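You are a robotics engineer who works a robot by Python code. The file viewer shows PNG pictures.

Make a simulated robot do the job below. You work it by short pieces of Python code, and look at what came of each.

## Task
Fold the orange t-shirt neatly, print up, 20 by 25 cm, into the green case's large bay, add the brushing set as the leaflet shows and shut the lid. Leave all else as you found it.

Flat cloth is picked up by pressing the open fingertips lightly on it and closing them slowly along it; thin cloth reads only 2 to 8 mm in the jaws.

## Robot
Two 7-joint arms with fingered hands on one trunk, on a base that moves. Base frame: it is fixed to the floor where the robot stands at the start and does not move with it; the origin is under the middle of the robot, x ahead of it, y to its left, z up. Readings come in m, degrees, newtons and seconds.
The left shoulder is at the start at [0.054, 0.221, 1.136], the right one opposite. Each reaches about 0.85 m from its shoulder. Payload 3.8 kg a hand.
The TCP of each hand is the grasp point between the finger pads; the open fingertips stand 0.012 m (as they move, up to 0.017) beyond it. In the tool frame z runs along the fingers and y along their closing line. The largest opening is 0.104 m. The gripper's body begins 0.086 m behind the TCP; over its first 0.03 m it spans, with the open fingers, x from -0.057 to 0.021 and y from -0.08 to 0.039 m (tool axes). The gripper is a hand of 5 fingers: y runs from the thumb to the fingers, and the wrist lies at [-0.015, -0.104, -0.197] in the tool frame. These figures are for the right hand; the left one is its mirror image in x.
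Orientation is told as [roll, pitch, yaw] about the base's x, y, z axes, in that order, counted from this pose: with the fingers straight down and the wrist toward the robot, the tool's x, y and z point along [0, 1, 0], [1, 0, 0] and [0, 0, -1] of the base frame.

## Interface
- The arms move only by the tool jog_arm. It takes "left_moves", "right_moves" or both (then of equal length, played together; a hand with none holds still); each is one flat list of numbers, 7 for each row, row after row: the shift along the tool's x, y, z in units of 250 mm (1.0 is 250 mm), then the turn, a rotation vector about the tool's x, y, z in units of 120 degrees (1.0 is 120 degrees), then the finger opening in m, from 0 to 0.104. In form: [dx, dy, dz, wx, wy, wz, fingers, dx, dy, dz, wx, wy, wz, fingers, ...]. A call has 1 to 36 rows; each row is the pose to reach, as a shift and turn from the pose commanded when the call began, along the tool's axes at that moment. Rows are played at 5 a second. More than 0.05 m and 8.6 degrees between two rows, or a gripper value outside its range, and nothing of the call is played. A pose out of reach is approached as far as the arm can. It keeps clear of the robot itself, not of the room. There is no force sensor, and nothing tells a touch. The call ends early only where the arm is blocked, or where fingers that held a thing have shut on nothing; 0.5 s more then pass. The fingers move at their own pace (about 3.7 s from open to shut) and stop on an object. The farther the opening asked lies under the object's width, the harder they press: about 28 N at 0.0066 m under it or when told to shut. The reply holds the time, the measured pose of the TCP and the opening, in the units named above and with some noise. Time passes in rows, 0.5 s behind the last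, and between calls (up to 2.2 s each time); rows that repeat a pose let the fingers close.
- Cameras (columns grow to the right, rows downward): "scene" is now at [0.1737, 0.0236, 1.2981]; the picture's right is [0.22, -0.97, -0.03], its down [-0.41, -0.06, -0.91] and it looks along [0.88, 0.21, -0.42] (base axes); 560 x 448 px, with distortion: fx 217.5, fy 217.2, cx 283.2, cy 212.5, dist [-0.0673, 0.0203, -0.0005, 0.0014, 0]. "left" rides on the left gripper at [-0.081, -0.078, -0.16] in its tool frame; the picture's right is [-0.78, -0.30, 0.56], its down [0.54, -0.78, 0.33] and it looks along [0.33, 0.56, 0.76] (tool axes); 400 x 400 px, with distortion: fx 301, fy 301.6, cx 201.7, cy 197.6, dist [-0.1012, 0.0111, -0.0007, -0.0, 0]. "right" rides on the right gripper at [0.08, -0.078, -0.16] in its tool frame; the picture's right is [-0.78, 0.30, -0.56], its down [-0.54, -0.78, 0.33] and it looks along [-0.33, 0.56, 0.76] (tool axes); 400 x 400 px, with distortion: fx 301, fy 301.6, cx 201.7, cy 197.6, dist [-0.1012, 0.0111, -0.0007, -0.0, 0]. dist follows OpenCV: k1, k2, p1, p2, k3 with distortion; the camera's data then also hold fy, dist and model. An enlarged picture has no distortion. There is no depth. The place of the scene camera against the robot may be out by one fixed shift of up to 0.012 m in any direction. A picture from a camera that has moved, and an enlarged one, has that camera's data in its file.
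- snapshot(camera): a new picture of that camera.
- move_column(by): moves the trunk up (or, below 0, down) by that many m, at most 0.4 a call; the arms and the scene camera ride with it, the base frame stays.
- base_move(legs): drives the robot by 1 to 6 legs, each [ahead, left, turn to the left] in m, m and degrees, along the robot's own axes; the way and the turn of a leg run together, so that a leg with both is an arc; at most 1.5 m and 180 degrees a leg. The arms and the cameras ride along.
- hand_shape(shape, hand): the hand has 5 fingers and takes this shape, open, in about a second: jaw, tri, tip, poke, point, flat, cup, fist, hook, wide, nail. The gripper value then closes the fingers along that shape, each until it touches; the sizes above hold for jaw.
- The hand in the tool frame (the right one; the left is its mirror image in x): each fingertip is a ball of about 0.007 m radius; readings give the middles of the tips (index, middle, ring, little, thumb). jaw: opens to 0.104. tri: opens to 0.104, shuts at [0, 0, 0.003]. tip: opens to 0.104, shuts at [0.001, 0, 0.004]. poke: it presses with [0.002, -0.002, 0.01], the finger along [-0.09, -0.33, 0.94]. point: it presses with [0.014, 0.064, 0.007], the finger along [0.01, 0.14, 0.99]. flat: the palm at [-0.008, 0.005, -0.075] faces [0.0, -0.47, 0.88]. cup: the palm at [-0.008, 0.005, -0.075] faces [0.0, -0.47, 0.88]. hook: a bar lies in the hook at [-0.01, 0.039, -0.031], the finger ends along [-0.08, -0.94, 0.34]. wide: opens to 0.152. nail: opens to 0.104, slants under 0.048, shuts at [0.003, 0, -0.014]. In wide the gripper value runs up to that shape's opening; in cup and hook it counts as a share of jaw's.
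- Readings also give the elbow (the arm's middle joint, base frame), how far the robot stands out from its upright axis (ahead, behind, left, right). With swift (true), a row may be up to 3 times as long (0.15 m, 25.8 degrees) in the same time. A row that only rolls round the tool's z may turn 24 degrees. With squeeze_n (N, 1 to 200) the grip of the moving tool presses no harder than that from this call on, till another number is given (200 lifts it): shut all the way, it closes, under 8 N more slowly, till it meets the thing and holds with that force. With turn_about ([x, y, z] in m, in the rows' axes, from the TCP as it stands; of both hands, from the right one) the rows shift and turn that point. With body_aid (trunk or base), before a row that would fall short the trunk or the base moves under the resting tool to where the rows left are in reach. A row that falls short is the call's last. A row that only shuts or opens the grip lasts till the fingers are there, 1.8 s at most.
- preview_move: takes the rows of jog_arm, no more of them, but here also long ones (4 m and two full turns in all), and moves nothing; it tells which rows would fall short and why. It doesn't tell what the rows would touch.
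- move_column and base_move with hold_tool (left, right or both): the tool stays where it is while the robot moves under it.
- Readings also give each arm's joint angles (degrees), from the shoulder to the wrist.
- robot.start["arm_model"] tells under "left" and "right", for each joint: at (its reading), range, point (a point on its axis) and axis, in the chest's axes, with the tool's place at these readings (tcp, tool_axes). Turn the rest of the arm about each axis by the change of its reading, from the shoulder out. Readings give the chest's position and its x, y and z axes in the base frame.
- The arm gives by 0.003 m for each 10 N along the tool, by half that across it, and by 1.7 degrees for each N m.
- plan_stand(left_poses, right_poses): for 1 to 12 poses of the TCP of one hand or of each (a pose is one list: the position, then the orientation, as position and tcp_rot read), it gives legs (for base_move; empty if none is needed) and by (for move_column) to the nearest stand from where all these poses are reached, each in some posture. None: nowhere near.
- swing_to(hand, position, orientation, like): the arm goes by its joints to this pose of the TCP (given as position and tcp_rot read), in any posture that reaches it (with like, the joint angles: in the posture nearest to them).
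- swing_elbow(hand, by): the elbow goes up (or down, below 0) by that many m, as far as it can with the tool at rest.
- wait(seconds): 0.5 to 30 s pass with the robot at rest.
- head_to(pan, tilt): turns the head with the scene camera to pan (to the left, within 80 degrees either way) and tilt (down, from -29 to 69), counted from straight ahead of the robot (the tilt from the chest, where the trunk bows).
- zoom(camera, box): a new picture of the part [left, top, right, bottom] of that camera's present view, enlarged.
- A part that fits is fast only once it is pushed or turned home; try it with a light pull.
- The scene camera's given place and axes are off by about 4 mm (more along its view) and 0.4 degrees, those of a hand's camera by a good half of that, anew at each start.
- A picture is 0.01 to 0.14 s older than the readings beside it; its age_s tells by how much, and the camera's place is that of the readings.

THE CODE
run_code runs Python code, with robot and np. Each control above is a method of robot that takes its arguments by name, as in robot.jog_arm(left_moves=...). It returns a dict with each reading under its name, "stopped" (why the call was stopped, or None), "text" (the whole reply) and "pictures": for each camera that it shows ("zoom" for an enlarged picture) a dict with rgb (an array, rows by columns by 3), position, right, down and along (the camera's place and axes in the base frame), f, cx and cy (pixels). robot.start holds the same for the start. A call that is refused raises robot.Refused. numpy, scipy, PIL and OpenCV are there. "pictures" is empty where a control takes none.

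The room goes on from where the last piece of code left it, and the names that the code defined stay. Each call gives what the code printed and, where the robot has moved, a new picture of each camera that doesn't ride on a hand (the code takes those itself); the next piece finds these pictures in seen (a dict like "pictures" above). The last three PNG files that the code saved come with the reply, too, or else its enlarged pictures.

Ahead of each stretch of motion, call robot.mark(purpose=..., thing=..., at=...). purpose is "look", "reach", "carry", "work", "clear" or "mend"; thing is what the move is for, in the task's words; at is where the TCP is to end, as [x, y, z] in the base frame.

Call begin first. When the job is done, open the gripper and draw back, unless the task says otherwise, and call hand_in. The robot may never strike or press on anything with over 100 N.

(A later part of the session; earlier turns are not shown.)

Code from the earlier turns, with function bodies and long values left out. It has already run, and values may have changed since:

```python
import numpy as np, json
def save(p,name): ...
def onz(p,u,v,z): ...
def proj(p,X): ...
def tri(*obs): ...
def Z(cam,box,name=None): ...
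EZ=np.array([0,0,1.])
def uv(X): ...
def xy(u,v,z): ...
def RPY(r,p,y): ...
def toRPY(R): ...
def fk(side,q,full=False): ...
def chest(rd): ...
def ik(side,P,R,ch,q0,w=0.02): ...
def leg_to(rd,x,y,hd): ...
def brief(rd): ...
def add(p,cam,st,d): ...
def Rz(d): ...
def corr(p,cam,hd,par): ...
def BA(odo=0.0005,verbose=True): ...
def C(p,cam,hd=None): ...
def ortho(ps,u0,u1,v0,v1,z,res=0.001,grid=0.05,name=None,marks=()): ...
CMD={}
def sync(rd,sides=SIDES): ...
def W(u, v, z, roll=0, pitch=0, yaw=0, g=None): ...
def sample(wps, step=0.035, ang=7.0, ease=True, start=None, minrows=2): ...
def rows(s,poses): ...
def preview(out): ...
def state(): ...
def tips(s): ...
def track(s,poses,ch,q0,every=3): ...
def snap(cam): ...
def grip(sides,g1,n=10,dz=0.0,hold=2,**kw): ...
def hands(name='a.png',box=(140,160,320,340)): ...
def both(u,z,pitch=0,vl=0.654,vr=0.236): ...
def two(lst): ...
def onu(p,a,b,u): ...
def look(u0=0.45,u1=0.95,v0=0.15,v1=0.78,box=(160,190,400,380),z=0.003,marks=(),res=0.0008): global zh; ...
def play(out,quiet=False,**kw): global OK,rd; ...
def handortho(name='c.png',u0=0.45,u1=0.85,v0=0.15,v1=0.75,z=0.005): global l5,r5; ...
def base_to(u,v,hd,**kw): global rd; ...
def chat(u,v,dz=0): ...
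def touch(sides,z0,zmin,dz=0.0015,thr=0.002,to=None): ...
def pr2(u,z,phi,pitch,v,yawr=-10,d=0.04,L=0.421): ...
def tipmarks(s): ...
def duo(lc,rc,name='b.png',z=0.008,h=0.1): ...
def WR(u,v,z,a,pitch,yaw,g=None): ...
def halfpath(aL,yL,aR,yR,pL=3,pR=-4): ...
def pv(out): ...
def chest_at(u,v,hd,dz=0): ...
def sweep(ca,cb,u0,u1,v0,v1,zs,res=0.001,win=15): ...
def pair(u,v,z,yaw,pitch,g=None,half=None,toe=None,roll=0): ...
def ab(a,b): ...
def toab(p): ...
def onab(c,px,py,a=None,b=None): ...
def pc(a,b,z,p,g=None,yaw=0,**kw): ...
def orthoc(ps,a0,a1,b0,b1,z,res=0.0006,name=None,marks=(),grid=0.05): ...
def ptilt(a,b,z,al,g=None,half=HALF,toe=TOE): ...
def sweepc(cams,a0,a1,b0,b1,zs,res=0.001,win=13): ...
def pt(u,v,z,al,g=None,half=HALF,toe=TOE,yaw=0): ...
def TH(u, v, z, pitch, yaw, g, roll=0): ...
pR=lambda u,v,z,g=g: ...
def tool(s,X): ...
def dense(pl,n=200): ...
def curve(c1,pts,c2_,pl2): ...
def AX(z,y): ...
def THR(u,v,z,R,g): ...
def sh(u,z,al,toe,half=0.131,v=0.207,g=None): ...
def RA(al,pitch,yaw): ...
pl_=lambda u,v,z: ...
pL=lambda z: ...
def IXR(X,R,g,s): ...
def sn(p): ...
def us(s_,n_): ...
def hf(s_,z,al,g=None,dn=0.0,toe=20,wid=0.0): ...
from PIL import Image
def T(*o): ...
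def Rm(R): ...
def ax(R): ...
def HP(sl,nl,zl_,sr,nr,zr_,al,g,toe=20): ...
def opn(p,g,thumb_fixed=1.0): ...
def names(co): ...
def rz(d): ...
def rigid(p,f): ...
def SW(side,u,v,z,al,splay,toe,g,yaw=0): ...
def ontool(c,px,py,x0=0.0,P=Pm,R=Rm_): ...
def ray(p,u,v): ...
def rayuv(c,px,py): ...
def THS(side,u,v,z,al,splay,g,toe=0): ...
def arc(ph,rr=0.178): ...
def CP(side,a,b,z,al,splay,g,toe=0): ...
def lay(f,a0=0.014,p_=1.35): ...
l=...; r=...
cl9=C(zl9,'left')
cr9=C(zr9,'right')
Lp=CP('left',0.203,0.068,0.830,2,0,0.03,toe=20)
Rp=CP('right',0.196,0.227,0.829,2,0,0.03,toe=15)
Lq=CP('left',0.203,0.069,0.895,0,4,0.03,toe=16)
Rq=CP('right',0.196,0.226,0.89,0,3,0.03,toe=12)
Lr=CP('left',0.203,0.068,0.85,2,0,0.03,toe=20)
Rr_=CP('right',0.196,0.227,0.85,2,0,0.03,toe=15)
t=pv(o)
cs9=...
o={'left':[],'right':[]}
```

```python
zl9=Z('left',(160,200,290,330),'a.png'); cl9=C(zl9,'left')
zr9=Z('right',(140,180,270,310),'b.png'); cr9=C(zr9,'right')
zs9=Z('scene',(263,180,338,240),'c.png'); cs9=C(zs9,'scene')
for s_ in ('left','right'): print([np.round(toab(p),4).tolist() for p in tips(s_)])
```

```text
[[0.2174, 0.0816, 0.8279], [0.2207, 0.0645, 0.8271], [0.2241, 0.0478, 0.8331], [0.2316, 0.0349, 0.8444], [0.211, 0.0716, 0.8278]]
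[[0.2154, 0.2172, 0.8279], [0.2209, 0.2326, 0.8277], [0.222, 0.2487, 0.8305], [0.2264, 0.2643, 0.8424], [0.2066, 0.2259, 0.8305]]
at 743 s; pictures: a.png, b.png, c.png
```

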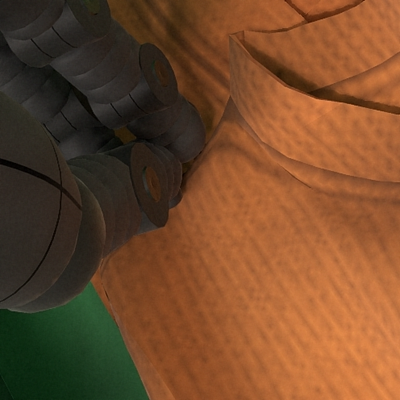

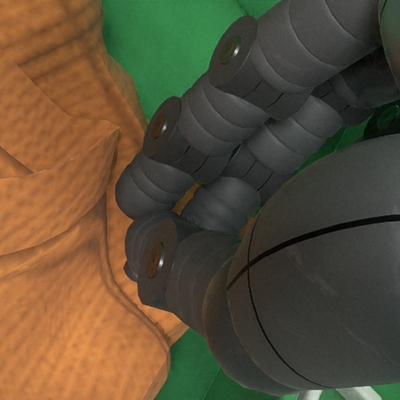

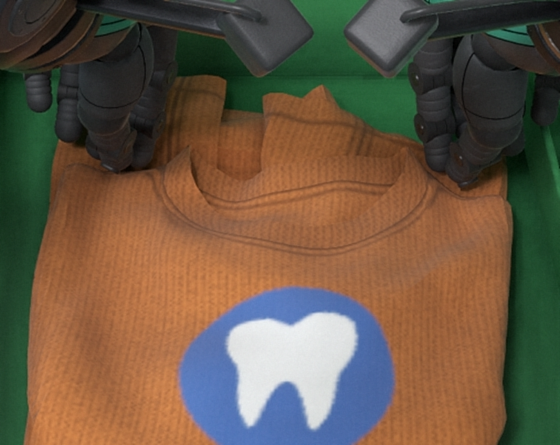

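```python
robot.mark(purpose='mend',thing='shoulders of the orange t-shirt (pinch again)',at=list(map(float,xy(*ab(0.19,0.229),0.83))))
def TC(side,a,b,z,al,g,toe,splay=0):
    u_,v_=ab(a,b); return THR(u_,v_,z,CP(side,0,0,0,al,splay,g,toe=toe)[1],g)
tl=(0.181,0.060); tr=(0.170,0.233)
up=[(CP('left',0.216,0.073,0.846,2,0,0.006,toe=20),CP('right',0.209,0.224,0.846,2,0,0.006,toe=15)),
    (TC('left',*tl,0.845,-2,0.034,18),TC('right',*tr,0.845,-2,0.034,10)),
    (TC('left',*tl,0.8225,-3,0.034,18),TC('right',*tr,0.822,-3,0.034,10))]
o=sample(two(up),0.006,3)
t=pv(o); print(t[:400],len(o['left']))
if 'every row' in t:
    play(o)
    for s_ in ('left','right'): print([np.round(toab(p),3).tolist() for p in tips(s_)])
    zl9=Z('left',(130,170,290,330),'a.png'); cl9=C(zl9,'left')
    zr9=Z('right',(130,170,290,330),'b.png'); cr9=C(zr9,'right')
    zs9=Z('scene',(263,180,338,240),'c.png'); cs9=C(zs9,'scene')
```

```text
every row is in reach 12
t 746.4 stopped None chest [ 0.1415 -0.4506  1.2149]
left uvz [ 0.7814 -0.326   0.8257] err mm [-0.5 -1.6  1.6] rot [-0.8  2.8 -7.5] open 0.0338 q [61, 8, -60, 53, 37, -55, 24]
right uvz [ 0.803  -0.4852  0.8309] err mm [ 1.5 -0.7  7.4] rot [ 0.1  1.9 20.3] open 0.0348 q [47, 20, -38, 69, 28, -62, 16]
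[[0.226, 0.082, 0.821], [0.23, 0.066, 0.821], [0.237, 0.05, 0.825], [0.243, 0.037, 0.836], [0.18, 0.062, 0.824]]
[[0.218, 0.219, 0.826], [0.222, 0.236, 0.826], [0.225, 0.253, 0.83], [0.228, 0.268, 0.843], [0.171, 0.234, 0.828]]
at 746 s; pictures: scene, a.png, b.png, c.png
```

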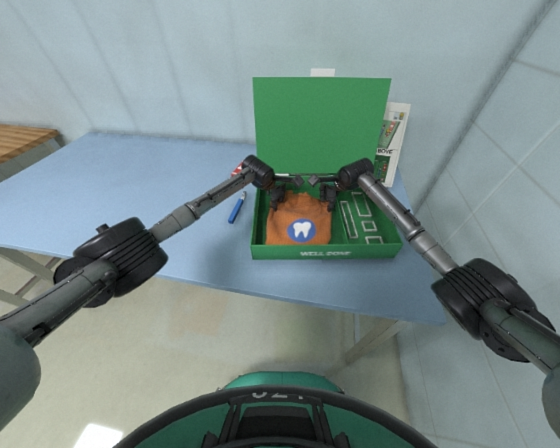

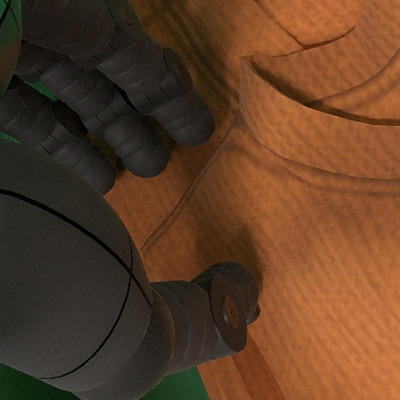

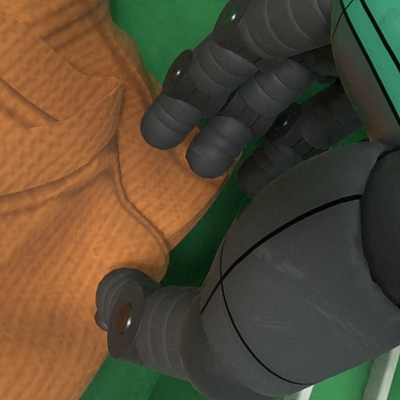

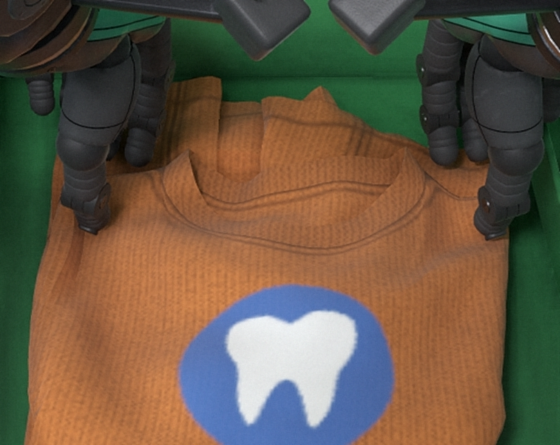

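```python
tr=(0.172,0.229)
wp=[TC('right',0.171,0.232,0.842,-2,0.044,14,-2),TC('right',*tr,0.842,-2,0.05,21,-4),TC('right',*tr,0.8225,-2.5,0.05,21,-4)]
o=sample({'right':wp},0.006,3)
t=pv(o); print(t[:400],len(o['right']))
if 'every row' in t:
    play(o)
    for s_ in ('left','right'): print([np.round(toab(p),3).tolist() for p in tips(s_)])
    zr9=Z('right',(130,170,290,330),'b.png'); cr9=C(zr9,'right')
    zs9=Z('scene',(258,165,343,233),'c.png'); cs9=C(zs9,'scene')
```

```text
every row is in reach 12
t 749.3 stopped None chest [ 0.1429 -0.4506  1.2149]
left uvz [ 0.7825 -0.3256  0.8256] err mm [ 0.6 -1.2  1.5] rot [-0.8  2.9 -7.4] open 0.0329 q [61, 8, -60, 53, 37, -55, 24]
right uvz [ 0.8075 -0.4731  0.8246] err mm [ 0.2 -1.6  0.7] rot [-3.   2.  31.4] open 0.0492 q [49, 18, -40, 64, 34, -59, 3]
[[0.227, 0.082, 0.821], [0.232, 0.067, 0.82], [0.238, 0.049, 0.825], [0.245, 0.037, 0.836], [0.181, 0.062, 0.824]]
[[0.231, 0.202, 0.819], [0.236, 0.219, 0.82], [0.244, 0.233, 0.825], [0.251, 0.246, 0.838], [0.172, 0.23, 0.823]]
at 749 s; pictures: scene, b.png, c.png
```

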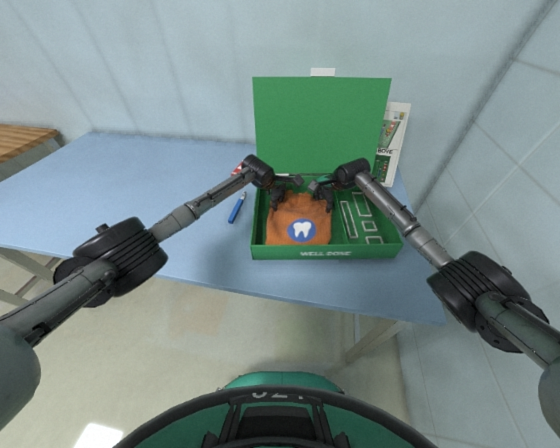

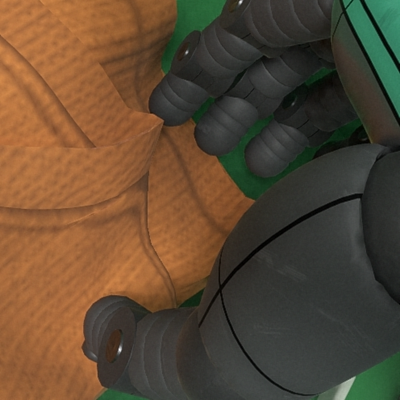

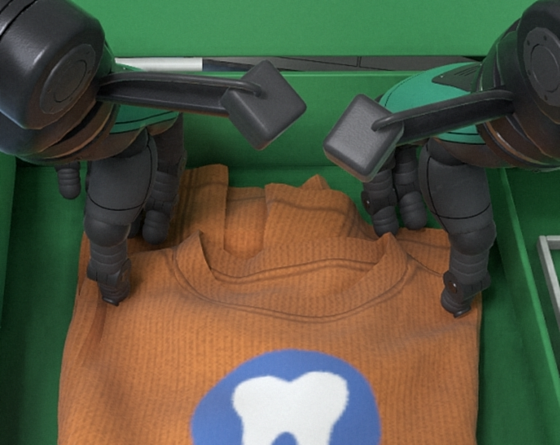

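```python
PL=[(0.034,-3,0),(0.034,-3,0),(0.031,-3,0),(0.027,-3,0),(0.022,-3,0),(0.017,-1,0),(0.012,2,0.0005),(0.006,4,0.001),(0,6,0.002),(0,6,0.002),(0,6,0.002)]
PR=[(0.05,2,0),(0.044,2,0),(0.038,1,0),(0.032,0,0),(0.026,-1,0),(0.02,0,0),(0.014,2,0.0005),(0.007,4,0.001),(0,6,0.002),(0,6,0.002),(0,6,0.002)]
o={'left':[TC('left',*tl,0.8225+dz_,al_,g_,18) for g_,al_,dz_ in PL],'right':[TC('right',*tr,0.8225+dz_,al_,g_,21,-4) for g_,al_,dz_ in PR]}
t=pv(o); print(t[:200])
robot.mark(purpose='work',thing='top half of the orange t-shirt (draw it over the hem)',at=list(map(float,xy(*ab(0.24,0.224),0.835))))
play(o)
hands('a.png',(110,140,330,360))
o=sample(two([(TC('left',tl[0]+0.004,tl[1],0.848,10,0.0,18),TC('right',tr[0]+0.004,tr[1],0.848,10,0.0,21,-3))]),0.007,3)
play(o)
hands('b.png',(110,140,330,360))
zs9=Z('scene',(258,165,343,233),'c.png'); cs9=C(zs9,'scene')
```

```text
every row is in reach
t 752.0 stopped None chest [ 0.1432 -0.4506  1.2154]
left uvz [ 0.7645 -0.3238  0.8282] err mm [-0.1 -1.5  0.1] rot [ 1.8 -5.4 -7.3] open 0.0078 q [54, 16, -61, 70, 25, -53, 35]
right uvz [ 0.7856 -0.4863  0.8279] err mm [ 0.1 -1.6 -0.2] rot [-6.  -5.5 31.4] open 0.0082 q [40, 26, -40, 80, 28, -54, 10]
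t 754.9 stopped None chest [ 0.1433 -0.4506  1.2154]
left uvz [ 0.7683 -0.3229  0.8521] err mm [ 0.  -1.3  0. ] rot [ 3.  -9.3 -7.9] open 0.004 q [54, 18, -61, 75, 21, -54, 37]
right uvz [ 0.7898 -0.4853  0.8521] err mm [ 0.5 -1.3  0.1] rot [-6.6 -9.4 31.9] open 0.0 q [39, 27, -38, 85, 27, -53, 11]
at 757 s; pictures: scene, a.png, b.png, c.png
```

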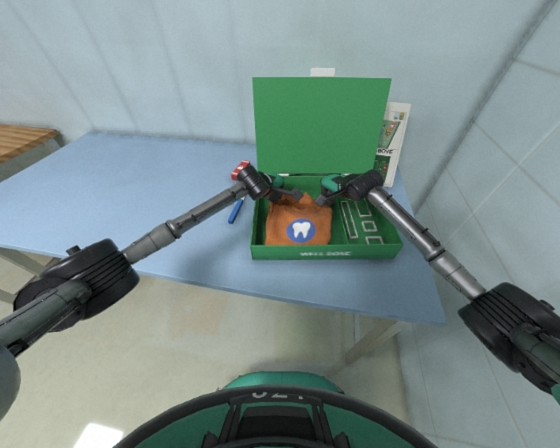

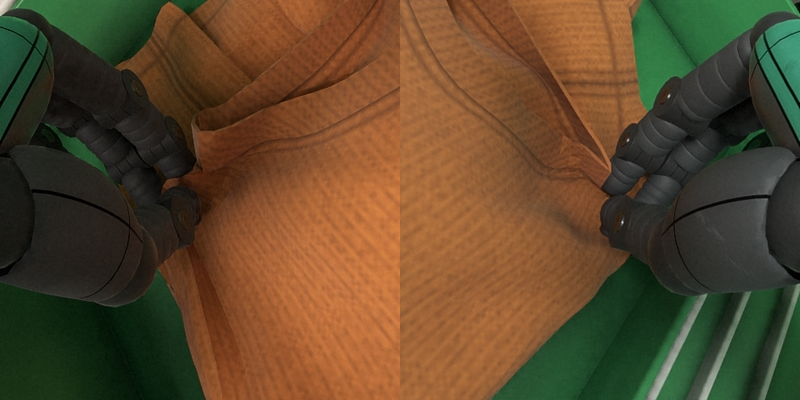

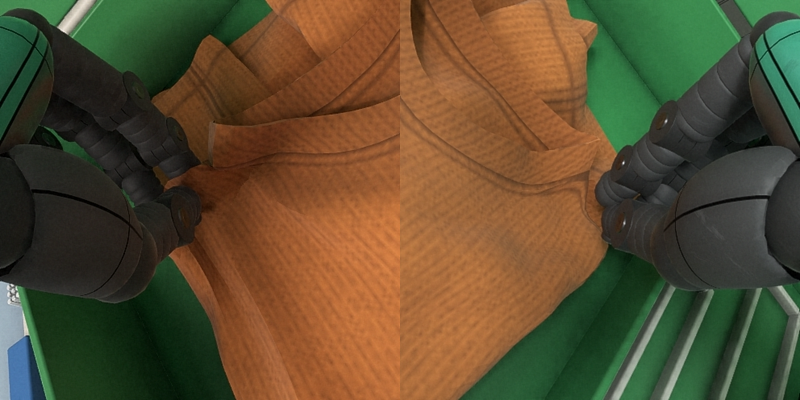

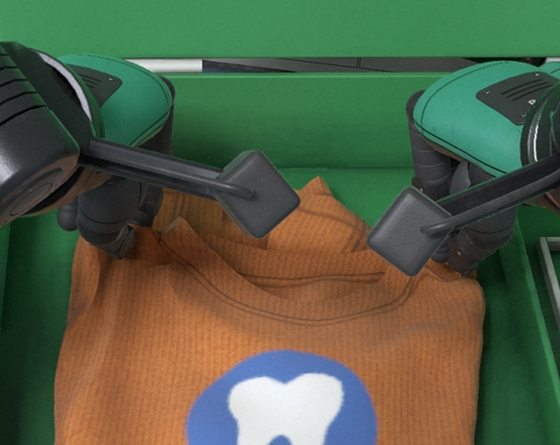

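```python
zl9=Z('left',(130,130,310,310),'a.png'); cl9=C(zl9,'left')
zr9=Z('right',(130,170,270,310),'b.png'); cr9=C(zr9,'right')
zs9=Z('scene',(295,182,345,222),'c.png'); cs9=C(zs9,'scene')
for s_ in ('left','right'): print([np.round(toab(p),3).tolist() for p in tips(s_)])
```

```text
[[0.2, 0.072, 0.85], [0.202, 0.055, 0.851], [0.203, 0.038, 0.854], [0.208, 0.024, 0.866], [0.189, 0.063, 0.851]]
[[0.185, 0.221, 0.848], [0.191, 0.237, 0.85], [0.197, 0.252, 0.855], [0.2, 0.264, 0.87], [0.178, 0.232, 0.848]]
at 760 s; pictures: a.png, b.png, c.png
```

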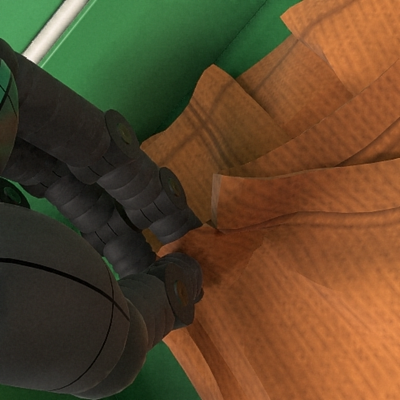

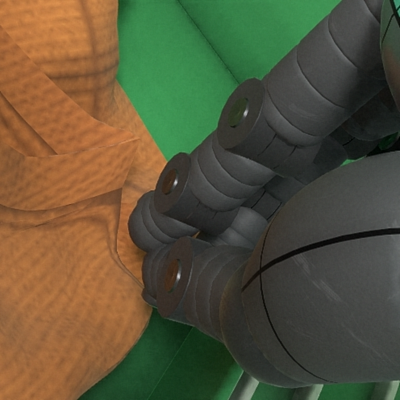

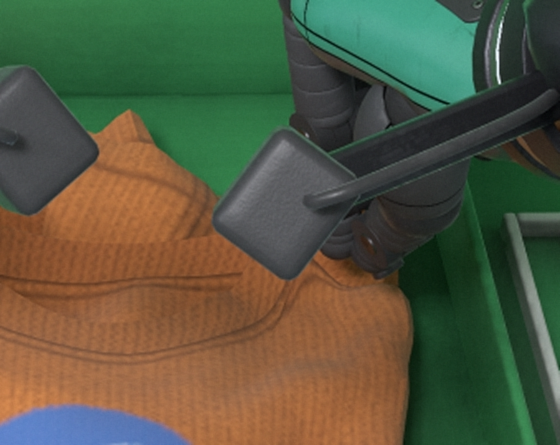

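```python
for nm,o_ in dict(junc=((cr9,122,200),(cs9,312,257)),mid=((cr9,118,255),(cs9,337,282)),cor=((cr9,152,308),(cs9,400,287))).items():
    X,e=tri(*o_); p=toab(uv(X)); print(nm,np.round(p,4),np.round(e,4))
for nm,(px,py) in dict(nt=(138,140),junc=(122,200),mid=(118,255),cor=(152,308),hem=(118,85),hem2=(165,160)).items():
    print(nm,[np.round(toab(uv(onz(cr9,px,py,z_))),3).tolist() for z_ in (0.815,0.825,0.835)])
```

```text
junc [0.2271 0.2289 0.7924] [0.0011 0.0011]
mid [0.1908 0.2295 0.8179] [0.0002 0.0002]
cor [0.1955 0.2502 0.8102] [0.0006 0.0006]
nt [[0.226, 0.213, 0.815], [0.216, 0.211, 0.825], [0.206, 0.208, 0.835]]
junc [[0.207, 0.221, 0.815], [0.198, 0.219, 0.825], [0.189, 0.216, 0.835]]
mid [[0.193, 0.231, 0.815], [0.185, 0.227, 0.825], [0.177, 0.224, 0.835]]
cor [[0.191, 0.248, 0.815], [0.183, 0.243, 0.825], [0.175, 0.239, 0.835]]
hem [[0.234, 0.197, 0.815], [0.223, 0.196, 0.825], [0.213, 0.194, 0.835]]
hem2 [[0.23, 0.223, 0.815], [0.22, 0.22, 0.825], [0.209, 0.218, 0.835]]
at 760 s; pictures: none, as the robot has not moved
```

```python
tr=(0.183,0.214)
robot.mark(purpose='mend',thing='right collar end of the orange t-shirt (pinch again)',at=list(map(float,xy(*ab(0.19,0.212),0.828))))
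wp=[TC('right',0.180,0.222,0.851,4,0.032,21,0),TC('right',*tr,0.846,1,0.033,21,1),TC('right',*tr,0.8205,3,0.033,21,1)]
o=sample({'right':wp},0.005,3)
for p in o['right']: p[2]=0.033
t=pv(o); print(t[:400],len(o['right']))
if 'every row' in t:
    play(o)
    for s_ in ('left','right'): print([np.round(toab(p),3).tolist() for p in tips(s_)])
    zr9=Z('right',(120,170,280,330),'b.png'); cr9=C(zr9,'right')
    zl9=Z('left',(250,0,400,150),'a.png')
```

```text
every row is in reach 14
t 763.3 stopped None chest [ 0.1432 -0.4506  1.2154]
left uvz [ 0.7683 -0.3229  0.8521] err mm [ 0.  -1.3  0. ] rot [ 3.  -9.3 -7.9] open 0.004 q [54, 18, -61, 75, 21, -54, 37]
right uvz [ 0.8081 -0.461   0.8246] err mm [ 0.1 -1.6  0.1] rot [ 0.  -2.7 31.4] open 0.0333 q [47, 19, -39, 67, 36, -54, 4]
[[0.2, 0.072, 0.85], [0.202, 0.055, 0.851], [0.203, 0.038, 0.854], [0.208, 0.024, 0.866], [0.189, 0.063, 0.851]]
[[0.226, 0.192, 0.822], [0.232, 0.209, 0.821], [0.238, 0.225, 0.826], [0.245, 0.237, 0.838], [0.183, 0.216, 0.82]]
at 764 s; pictures: scene, b.png, a.png
```

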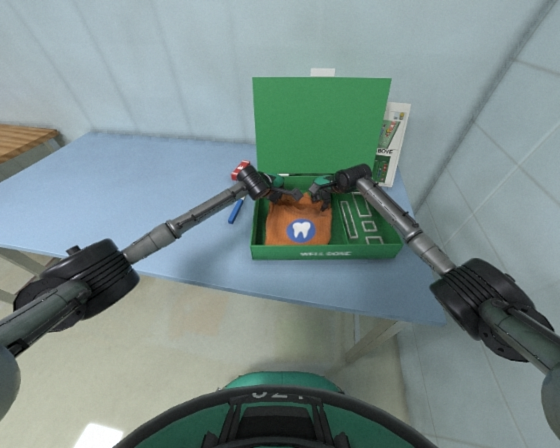

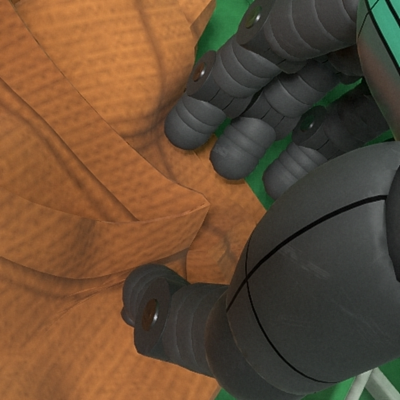

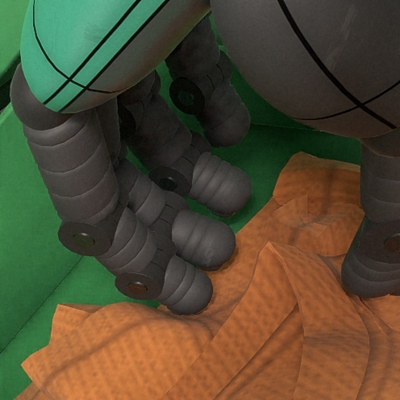

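```python
PR=[(0.033,4,-0.0015),(0.028,4,-0.0015),(0.023,4,-0.0015),(0.018,5,-0.001),(0.014,7,0),(0,9,0.001),(0,10,0.002),(0,10,0.002),(0,10,0.002),(0,10,0.002)]
o={'right':[TC('right',*tr,0.8205+dz_,al_,g_,21,1) for g_,al_,dz_ in PR]}
play(o)
zr9=Z('right',(120,170,280,330),'b.png'); cr9=C(zr9,'right')
zl9=Z('left',(250,0,400,150),'a.png')
print([np.round(toab(p),4).tolist() for p in tips('right')])
```

```text
t 766.4 stopped None chest [ 0.1433 -0.4506  1.2154]
left uvz [ 0.7683 -0.3229  0.8521] err mm [ 0.  -1.3  0. ] rot [ 3.  -9.3 -7.9] open 0.004 q [54, 18, -61, 75, 21, -54, 37]
right uvz [ 0.7932 -0.4695  0.8266] err mm [-0.3 -1.4  0. ] rot [-2.3 -9.3 31.9] open 0.0068 q [39, 24, -38, 78, 30, -49, 8]
[[0.1982, 0.2044, 0.8246], [0.1988, 0.2201, 0.8259], [0.2043, 0.2366, 0.8288], [0.2089, 0.2501, 0.8417], [0.1862, 0.2135, 0.826]]
at 766 s; pictures: scene, b.png, a.png
```

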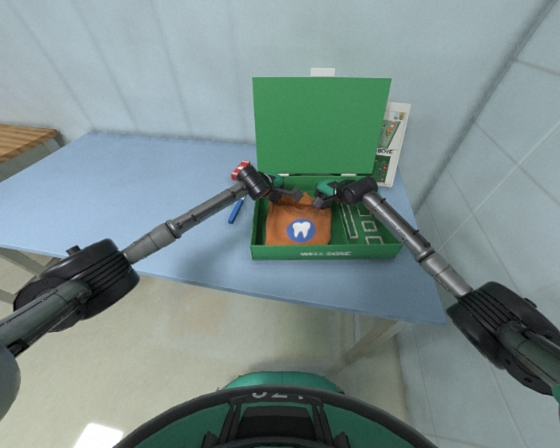

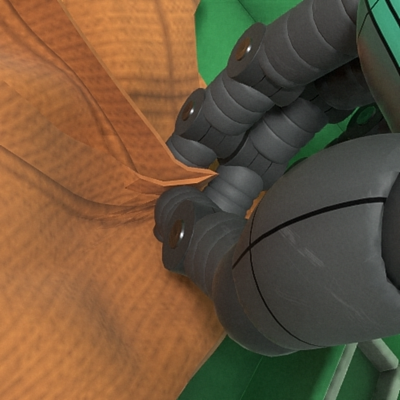

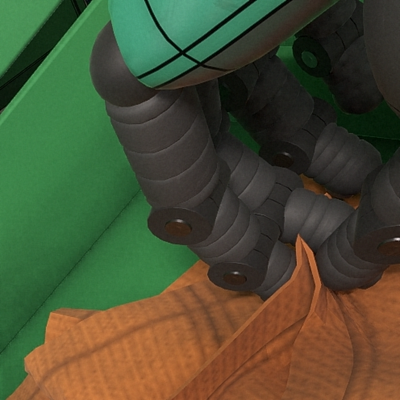

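```python
robot.mark(purpose='work',thing='top half of the orange t-shirt (draw it over the hem)',at=list(map(float,xy(*ab(0.25,0.21),0.835))))
wp=[(CP('left',0.192,0.063,0.860,14,0,0.0,toe=18),CP('right',0.192,0.211,0.848,14,2,0.0,toe=18)),
    (CP('left',0.205,0.062,0.868,20,0,0.0,toe=18),CP('right',0.208,0.210,0.866,20,4,0.0,toe=14))]
o=sample(two(wp),0.007,3)
t=pv(o); print(t[:200])
play(o)
hands('a.png',(90,110,350,370))
zs9=Z('scene',(250,165,350,245),'c.png'); cs9=C(zs9,'scene')
```

```text
every row is in reach
t 768.6 stopped None chest [ 0.1433 -0.4506  1.2155]
left uvz [ 0.7816 -0.3198  0.8683] err mm [ 0.7 -1.1  0.3] rot [  6.3 -18.9  -8.5] open 0.004 q [52, 20, -62, 79, 9, -49, 44]
right uvz [ 0.8112 -0.4649  0.8658] err mm [ 0.1 -1.3 -0.2] rot [ -1.  -19.4  25.3] open 0.0025 q [36, 23, -34, 84, 19, -44, 18]
at 769 s; pictures: scene, a.png, c.png
```

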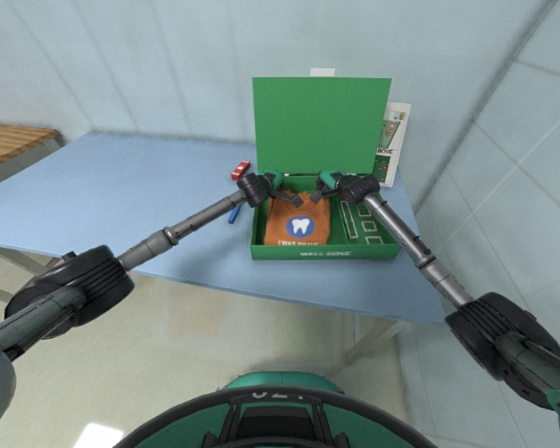

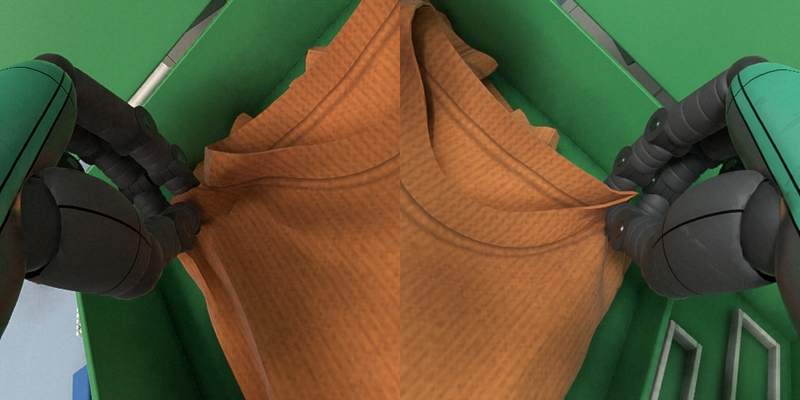

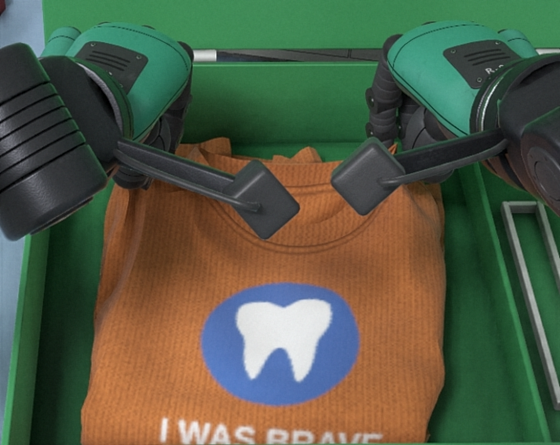

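```python
wp=[(CP('left',0.226,0.061,0.862,26,0,0.0,toe=18),CP('right',0.233,0.209,0.862,26,5,0.0,toe=11)),
    (CP('left',0.241,0.061,0.846,30,0,0.0,toe=18),CP('right',0.249,0.209,0.846,30,5,0.0,toe=10)),
    (CP('left',0.243,0.061,0.838,30,0,0.0,toe=18),CP('right',0.251,0.209,0.836,30,5,0.0,toe=10))]
o=sample(two(wp),0.007,3)
t=pv(o); print(t[:200])
if 'every row' in t:
    play(o)
    for s_ in ('left','right'): print([np.round(toab(p),3).tolist() for p in tips(s_)])
    hands('a.png',(90,110,350,370))
    zs9=Z('scene',(245,165,355,253),'c.png'); cs9=C(zs9,'scene')
    orthoc([cs9],-0.02,0.31,-0.02,0.30,0.83,name='b.png')
```

```text
every row is in reach
t 771.4 stopped None chest [ 0.1432 -0.4506  1.2155]
left uvz [ 0.8186 -0.3126  0.8377] err mm [ 0.5 -1.9 -0.3] rot [ 10.1 -28.4  -9.9] open 0.004 q [49, 14, -60, 66, -12, -35, 54]
right uvz [ 0.8532 -0.4561  0.8363] err mm [ 0.  -1.4  0.3] rot [ -0.4 -29.7  22.1] open 0.0025 q [35, 16, -31, 69, 7, -25, 22]
[[0.252, 0.071, 0.838], [0.253, 0.054, 0.84], [0.253, 0.038, 0.843], [0.254, 0.023, 0.857], [0.241, 0.062, 0.836]]
[[0.26, 0.201, 0.837], [0.257, 0.22, 0.836], [0.259, 0.237, 0.838], [0.257, 0.251, 0.849], [0.249, 0.211, 0.835]]
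at 772 s; pictures: scene, a.png, c.png, b.png
```

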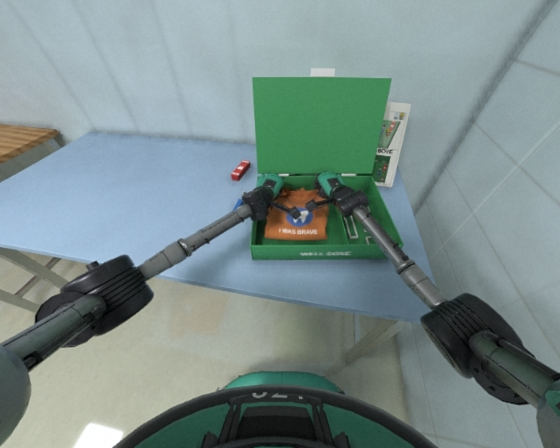

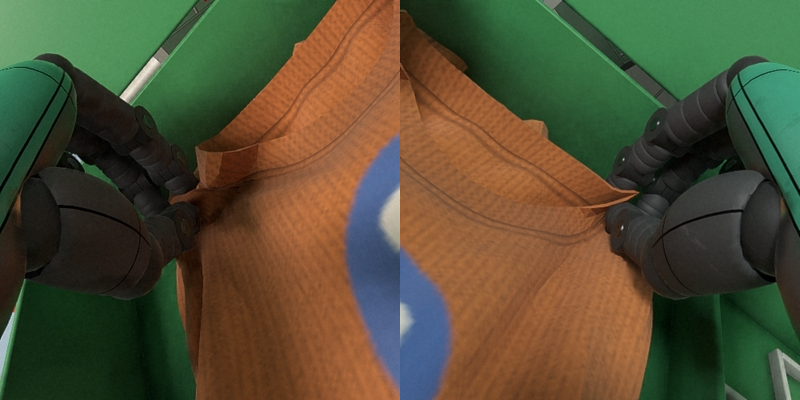

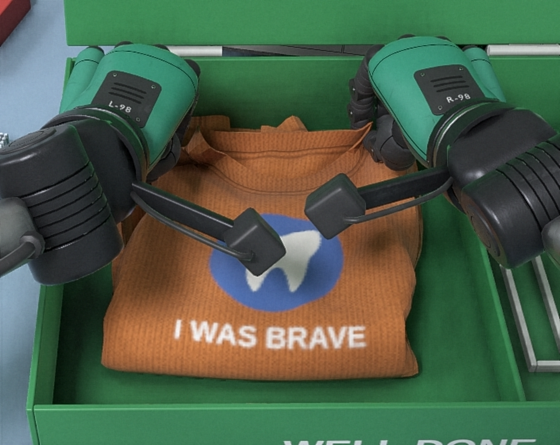

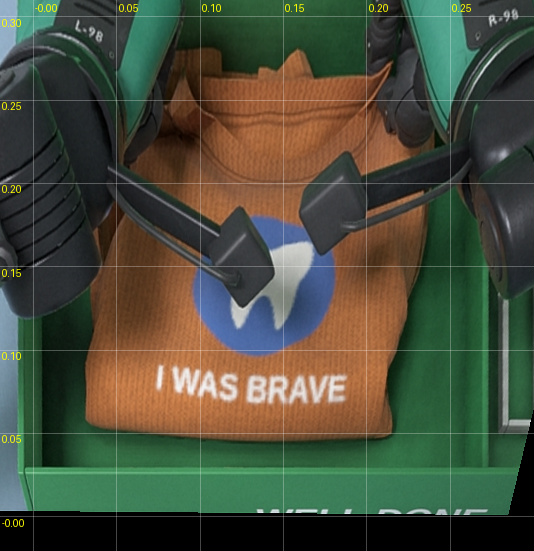

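```python
def foldfront(c,px,py,r=0.013,zf=0.806):
    A=np.array(toab(uv(onz(c,px,py,0.9)))); B=np.array(toab(uv(onz(c,px,py,zf+r))))
    d=B-A; sl=abs(d[2])/np.hypot(d[0],d[2])
    return np.round([B[0]+r/sl-r,B[1]],4)
for px,py in ((110,368),(180,375),(260,379),(340,379),(412,375)): print(foldfront(cs9,px,py))
for nm,(px,py,z_) in dict(hemM=(292,117,0.83),hemL=(215,116,0.825),backrib=(270,130,0.84),ntR=(374,121,0.85)).items():
    print(nm,np.round(toab(uv(onz(cs9,px,py,z_))),3))
```

```text
[0.0663 0.0357]
[0.0608 0.0771]
[0.0575 0.1241]
[0.0571 0.1711]
[0.0596 0.2138]
hemM [0.279 0.158 0.83 ]
hemL [0.286 0.103 0.825]
backrib [0.253 0.14  0.84 ]
ntR [0.25  0.211 0.85 ]
at 772 s; pictures: none, as the robot has not moved
```

```python
wp=[(CP('left',0.238,0.061,0.875,30,0,0.0,toe=18),CP('right',0.244,0.209,0.875,30,5,0.0,toe=10)),
    (CP('left',0.240,0.061,0.912,31,0,0.0,toe=18),CP('right',0.246,0.209,0.912,31,5,0.0,toe=10)),
    (CP('left',0.258,0.061,0.928,33,0,0.0,toe=18),CP('right',0.264,0.209,0.928,33,5,0.0,toe=10))]
o=sample(two(wp),0.010,3)
t=pv(o); print(t[:200])
if 'every row' in t:
    robot.mark(purpose='work',thing='top half of the orange t-shirt (lengthen it to 25 cm)',at=list(map(float,wp[-1][1][0])))
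    play(o)
    hands('a.png',(60,80,380,400))
    zs9=Z('scene',(245,160,355,248),'c.png'); cs9=C(zs9,'scene')
```

```text
every row is in reach
t 774.9 stopped None chest [ 0.1433 -0.4506  1.2153]
left uvz [ 0.8333 -0.3096  0.9283] err mm [ 0.5 -1.6  0.3] rot [ 11.3 -31.2 -10.6] open 0.004 q [55, 17, -59, 75, -3, -42, 48]
right uvz [ 0.8665 -0.4541  0.9279] err mm [ 0.6 -1.7 -0.1] rot [ -1.2 -32.5  22.3] open 0.0025 q [39, 19, -30, 79, 10, -35, 22]
at 775 s; pictures: scene, a.png, c.png
```

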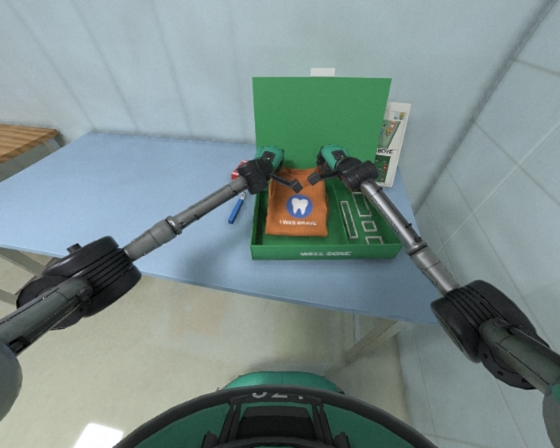

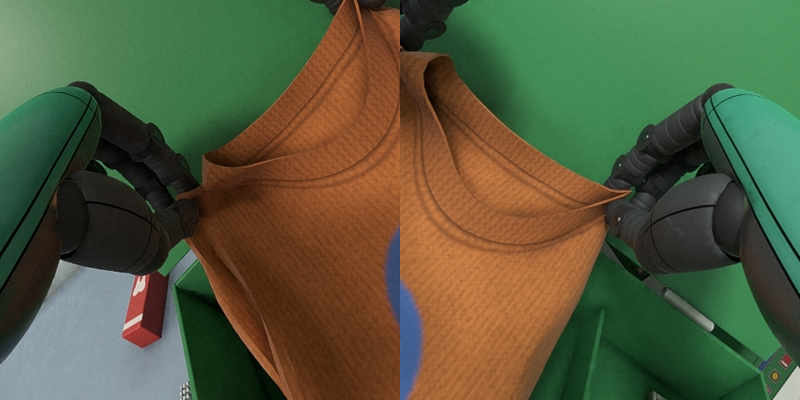

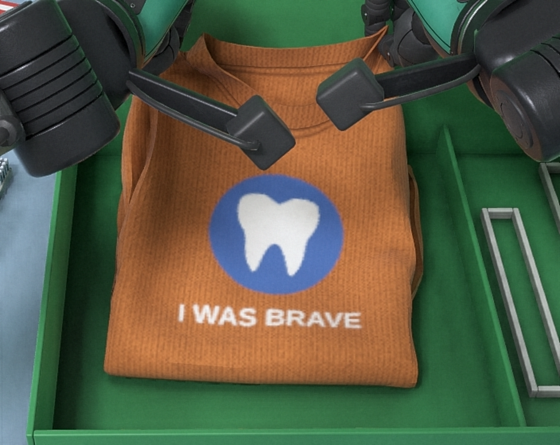

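```python
for px,py in ((110,376),(180,380),(260,383),(340,386),(412,387)): print(foldfront(cs9,px,py))
for nm,(px,py) in dict(base=(270,326),circ_b=(277,293),circ_t=(277,174)).items():
    print(nm,[np.round(toab(uv(onz(cs9,px,py,z_))),3).tolist() for z_ in (0.835,0.85,0.865,0.88,0.895)])
for nm,(px,py) in dict(cl=(210,235),cr=(344,232),tl=(178,313),tr=(361,321)).items():
    print(nm,[np.round(toab(uv(onz(cs9,px,py,z_))),3).tolist() for z_ in (0.835,0.85,0.865)])
```

```text
[0.0794 0.035 ]
[0.076  0.0769]
[0.0734 0.1246]
[0.0707 0.1721]
[0.0696 0.2148]
base [[0.101, 0.132, 0.835], [0.088, 0.13, 0.85], [0.075, 0.129, 0.865], [0.063, 0.127, 0.88], [0.05, 0.126, 0.895]]
circ_b [[0.128, 0.137, 0.835], [0.114, 0.136, 0.85], [0.101, 0.134, 0.865], [0.087, 0.132, 0.88], [0.074, 0.131, 0.895]]
circ_t [[0.239, 0.144, 0.835], [0.222, 0.142, 0.85], [0.205, 0.14, 0.865], [0.188, 0.139, 0.88], [0.171, 0.137, 0.895]]
cl [[0.179, 0.097, 0.835], [0.164, 0.096, 0.85], [0.149, 0.096, 0.865]]
cr [[0.181, 0.185, 0.835], [0.166, 0.182, 0.85], [0.151, 0.179, 0.865]]
tl [[0.112, 0.076, 0.835], [0.099, 0.076, 0.85], [0.086, 0.076, 0.865]]
tr [[0.104, 0.187, 0.835], [0.092, 0.184, 0.85], [0.079, 0.181, 0.865]]
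at 775 s; pictures: none, as the robot has not moved
```

```python
wp=[(CP('left',0.282,0.061,0.938,39,0,0.0,toe=18),CP('right',0.290,0.209,0.938,39,5,0.0,toe=10))]
o=sample(two(wp),0.007,3)
t=pv(o); print(t[:200])
if 'every row' in t:
    play(o)
    hands('a.png',(60,80,380,400))
    zs9=Z('scene',(245,155,355,243),'c.png'); cs9=C(zs9,'scene')
```

```text
every row is in reach
t 776.7 stopped None chest [ 0.1433 -0.4506  1.2153]
left uvz [ 0.8573 -0.3051  0.9382] err mm [ 0.9 -1.5  0.2] rot [ 14.  -36.9 -12. ] open 0.004 q [54, 14, -57, 69, -13, -36, 52]
right uvz [ 0.8914 -0.4495  0.9386] err mm [-0.1 -1.9  0.6] rot [ -3.  -38.4  23.4] open 0.0025 q [41, 16, -29, 73, 5, -26, 22]
at 778 s; pictures: scene, a.png, c.png
```

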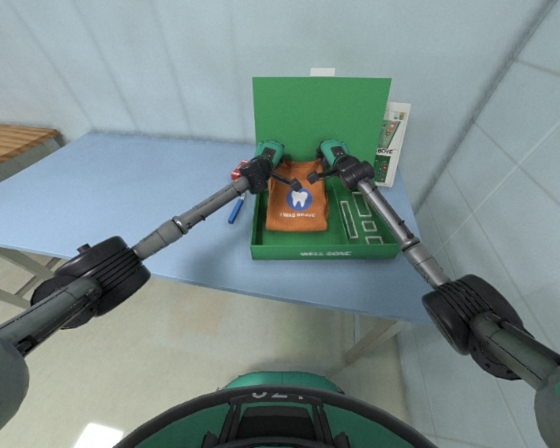

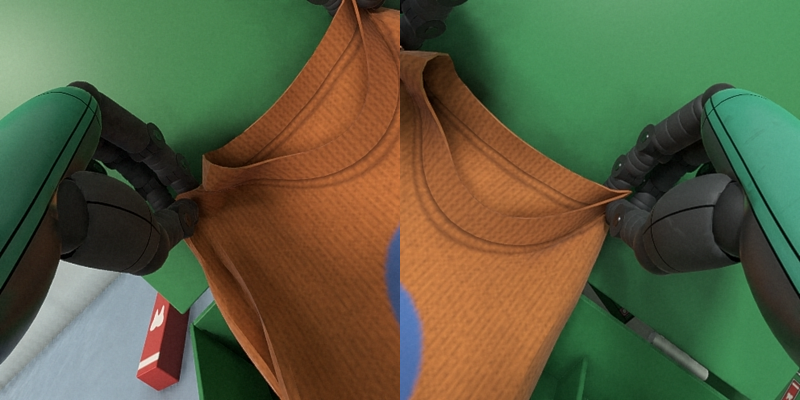

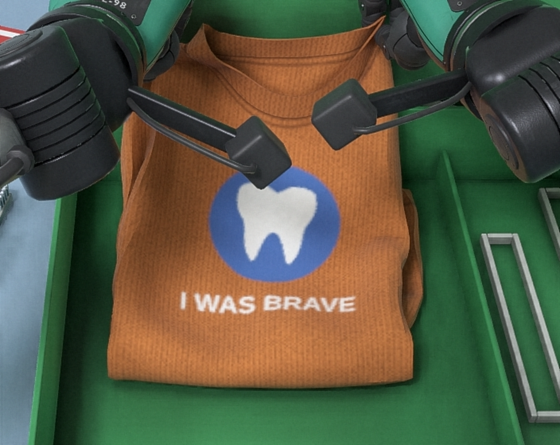

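```python
for px,py in ((112,380),(180,384),(260,389),(340,386),(410,381)): print(foldfront(cs9,px,py))
for nm,(px,py) in dict(base=(268,312),circ_b=(275,282),side=(423,290),side2=(412,195)).items():
    print(nm,[np.round(toab(uv(onz(cs9,px,py,z_))),3).tolist() for z_ in (0.815,0.835,0.85,0.865,0.88)])
```

```text
[0.096  0.0356]
[0.0925 0.0771]
[0.0882 0.1255]
[0.0901 0.1743]
[0.0937 0.2174]
base [[0.151, 0.134, 0.815], [0.133, 0.132, 0.835], [0.119, 0.131, 0.85], [0.106, 0.129, 0.865], [0.092, 0.128, 0.88]]
circ_b [[0.178, 0.141, 0.815], [0.159, 0.138, 0.835], [0.145, 0.137, 0.85], [0.13, 0.135, 0.865], [0.116, 0.133, 0.88]]
side [[0.17, 0.238, 0.815], [0.151, 0.232, 0.835], [0.137, 0.228, 0.85], [0.123, 0.223, 0.865], [0.109, 0.219, 0.88]]
side2 [[0.265, 0.245, 0.815], [0.242, 0.239, 0.835], [0.226, 0.234, 0.85], [0.209, 0.229, 0.865], [0.192, 0.225, 0.88]]
at 778 s; pictures: none, as the robot has not moved
```

```python
La=CP('left',0.266,0.061,0.893,24,0,0.0,toe=18); Ra=CP('right',0.272,0.209,0.893,24,5,0.0,toe=10)
o=sample(two([(CP('left',0.278,0.061,0.915,33,0,0.0,toe=18),CP('right',0.285,0.209,0.915,33,5,0.0,toe=10)),(La,Ra)]),0.009,3.5)
for g_ in (0.015,0.022,0.028,0.028):
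    o['left'].append(opn(La,g_,-0.9)); o['right'].append(opn(Ra,g_,-0.9))
wp=[(CP('left',0.252,0.061,0.918,22,1,0.035,toe=18),CP('right',0.258,0.209,0.918,22,5,0.035,toe=11)),
    (CP('left',0.215,0.064,0.93,14,4,0.045,toe=20),CP('right',0.215,0.203,0.93,14,7,0.045,toe=16)),
    (CP('left',0.172,0.068,0.895,5,5,0.045,toe=22),CP('right',0.172,0.196,0.895,5,7,0.045,toe=22))]
o2=sample(two(wp),0.014,4,start={s_:o[s_][-1] for s_ in o})
o={s_:o[s_]+o2[s_] for s_ in o}
t=pv(o); print(t[:300],len(o['left']))
if 'every row' in t:
    robot.mark(purpose='reach',thing='folded orange t-shirt (press to slide it forward)',at=list(map(float,xy(*ab(0.172,0.196),0.827))))
    play(o)
    l=snap('left'); r=snap('right')
    Image.fromarray(np.hstack([l['rgb'],r['rgb']])).resize((1400,700),Image.LANCZOS).save('a.png')
    zs9=Z('scene',(245,160,355,248),'c.png'); cs9=C(zs9,'scene')
```

```text
every row is in reach 24
t 786.2 stopped None chest [ 0.1434 -0.4505  1.2154]
left uvz [ 0.7503 -0.3321  0.8952] err mm [ 0.7 -1.4  0.2] rot [ -3.2  -4.8 -11.6] open 0.0437 q [59, 22, -60, 80, 38, -58, 31]
right uvz [ 0.7731 -0.4575  0.895 ] err mm [ 0. -1.  0.] rot [ 5.2 -4.8 32.5] open 0.0443 q [44, 26, -35, 84, 41, -63, 8]
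at 786 s; pictures: scene, a.png, c.png
```

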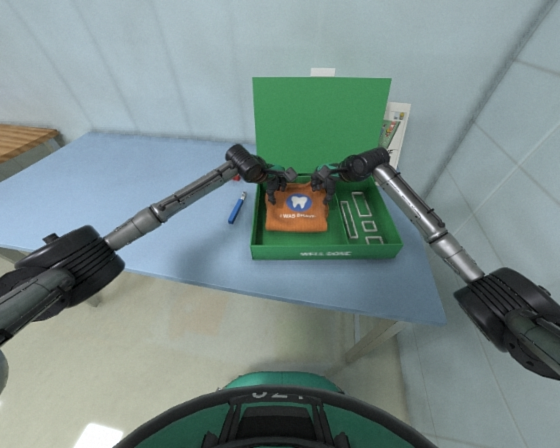

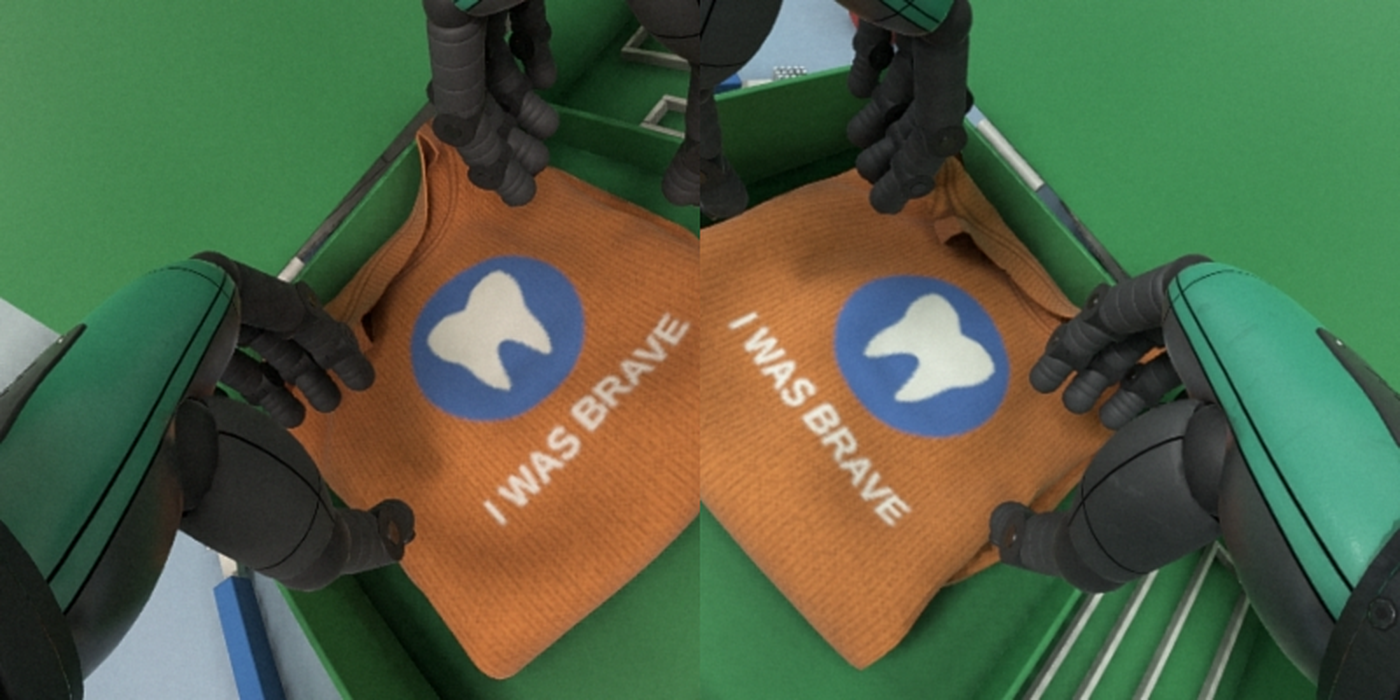

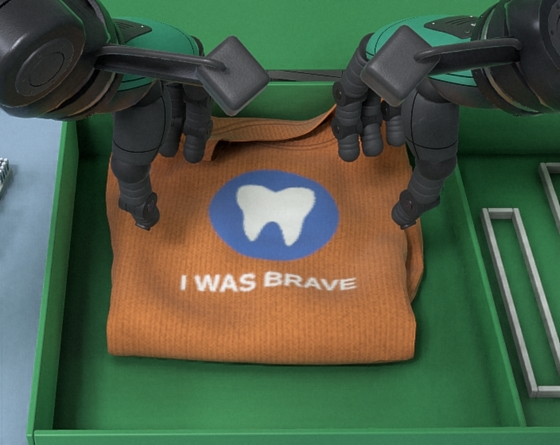

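```python
def PP(a,z,al=2): return (CP('left',a,0.070,z,al,3,0.045,toe=24),CP('right',a,0.196,z,al,4,0.045,toe=24))
o=sample(two([PP(0.172,0.85),PP(0.172,0.826)]),0.014,4)
play(o)
zs9=Z('scene',(245,160,355,248),'c.png'); cs9=C(zs9,'scene')
for px,py in ((112,356),(260,362),(410,359)): print(foldfront(cs9,px,py))
```

```text
t 788.1 stopped None chest [ 0.1427 -0.4506  1.2154]
left uvz [ 0.7506 -0.3346  0.8282] err mm [ 0.7 -1.9  2.2] rot [ -2.2  -1.8 -13.4] open 0.0448 q [56, 18, -62, 70, 38, -52, 26]
right uvz [ 0.7728 -0.4579  0.8266] err mm [-0.3 -1.4  0.6] rot [ 3.4 -2.2 34.5] open 0.0448 q [42, 23, -38, 75, 40, -56, 3]
[0.0948 0.0354]
[0.0893 0.1254]
[0.0909 0.2167]
at 789 s; pictures: scene, c.png
```

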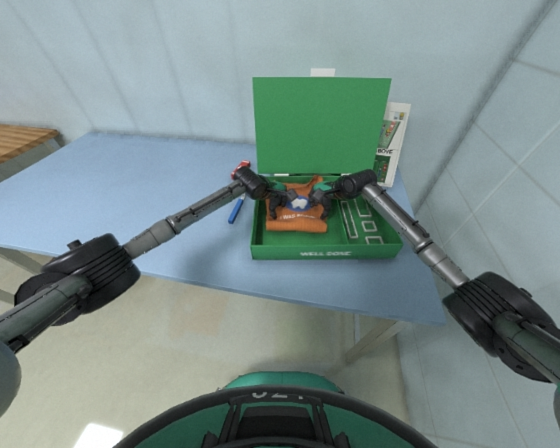

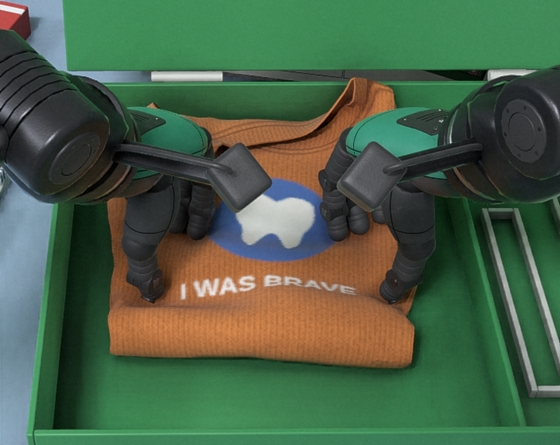

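```python
def PD(f):
    return (CP('left',0.172-0.071*f,0.070+0.004*f,0.8265,2,3,0.045,toe=24),CP('right',0.172-0.068*f,0.196+0.004*f,0.824,2,4,0.045,toe=24))
fs=[0,0,0.04,0.12,0.23,0.36,0.5,0.64,0.77,0.88,0.96,1.0]
o=two([PD(f) for f in fs])
t=pv(o); print(t[:200])
robot.mark(purpose='work',thing='folded orange t-shirt (slide it to the middle of the bay)',at=list(map(float,PD(1)[1][0])))
play(o)
l=snap('left'); r=snap('right')
Image.fromarray(np.hstack([l['rgb'],r['rgb']])).resize((1400,700),Image.LANCZOS).save('a.png')
zs9=Z('scene',(245,165,355,253),'c.png'); cs9=C(zs9,'scene')
```

```text
every row is in reach
t 794.5 stopped None chest [ 0.143  -0.4506  1.2146]
left uvz [ 0.682 -0.351  0.828] err mm [ 1.1 -1.4  1.5] rot [ -2.   -1.8 -13.3] open 0.0454 q [50, 26, -64, 90, 30, -59, 37]
right uvz [ 0.7075 -0.474   0.8245] err mm [ 0.5 -1.   0.5] rot [ 3.4 -2.2 34.5] open 0.046 q [31, 31, -37, 94, 37, -59, 11]
at 797 s; pictures: scene, a.png, c.png
```

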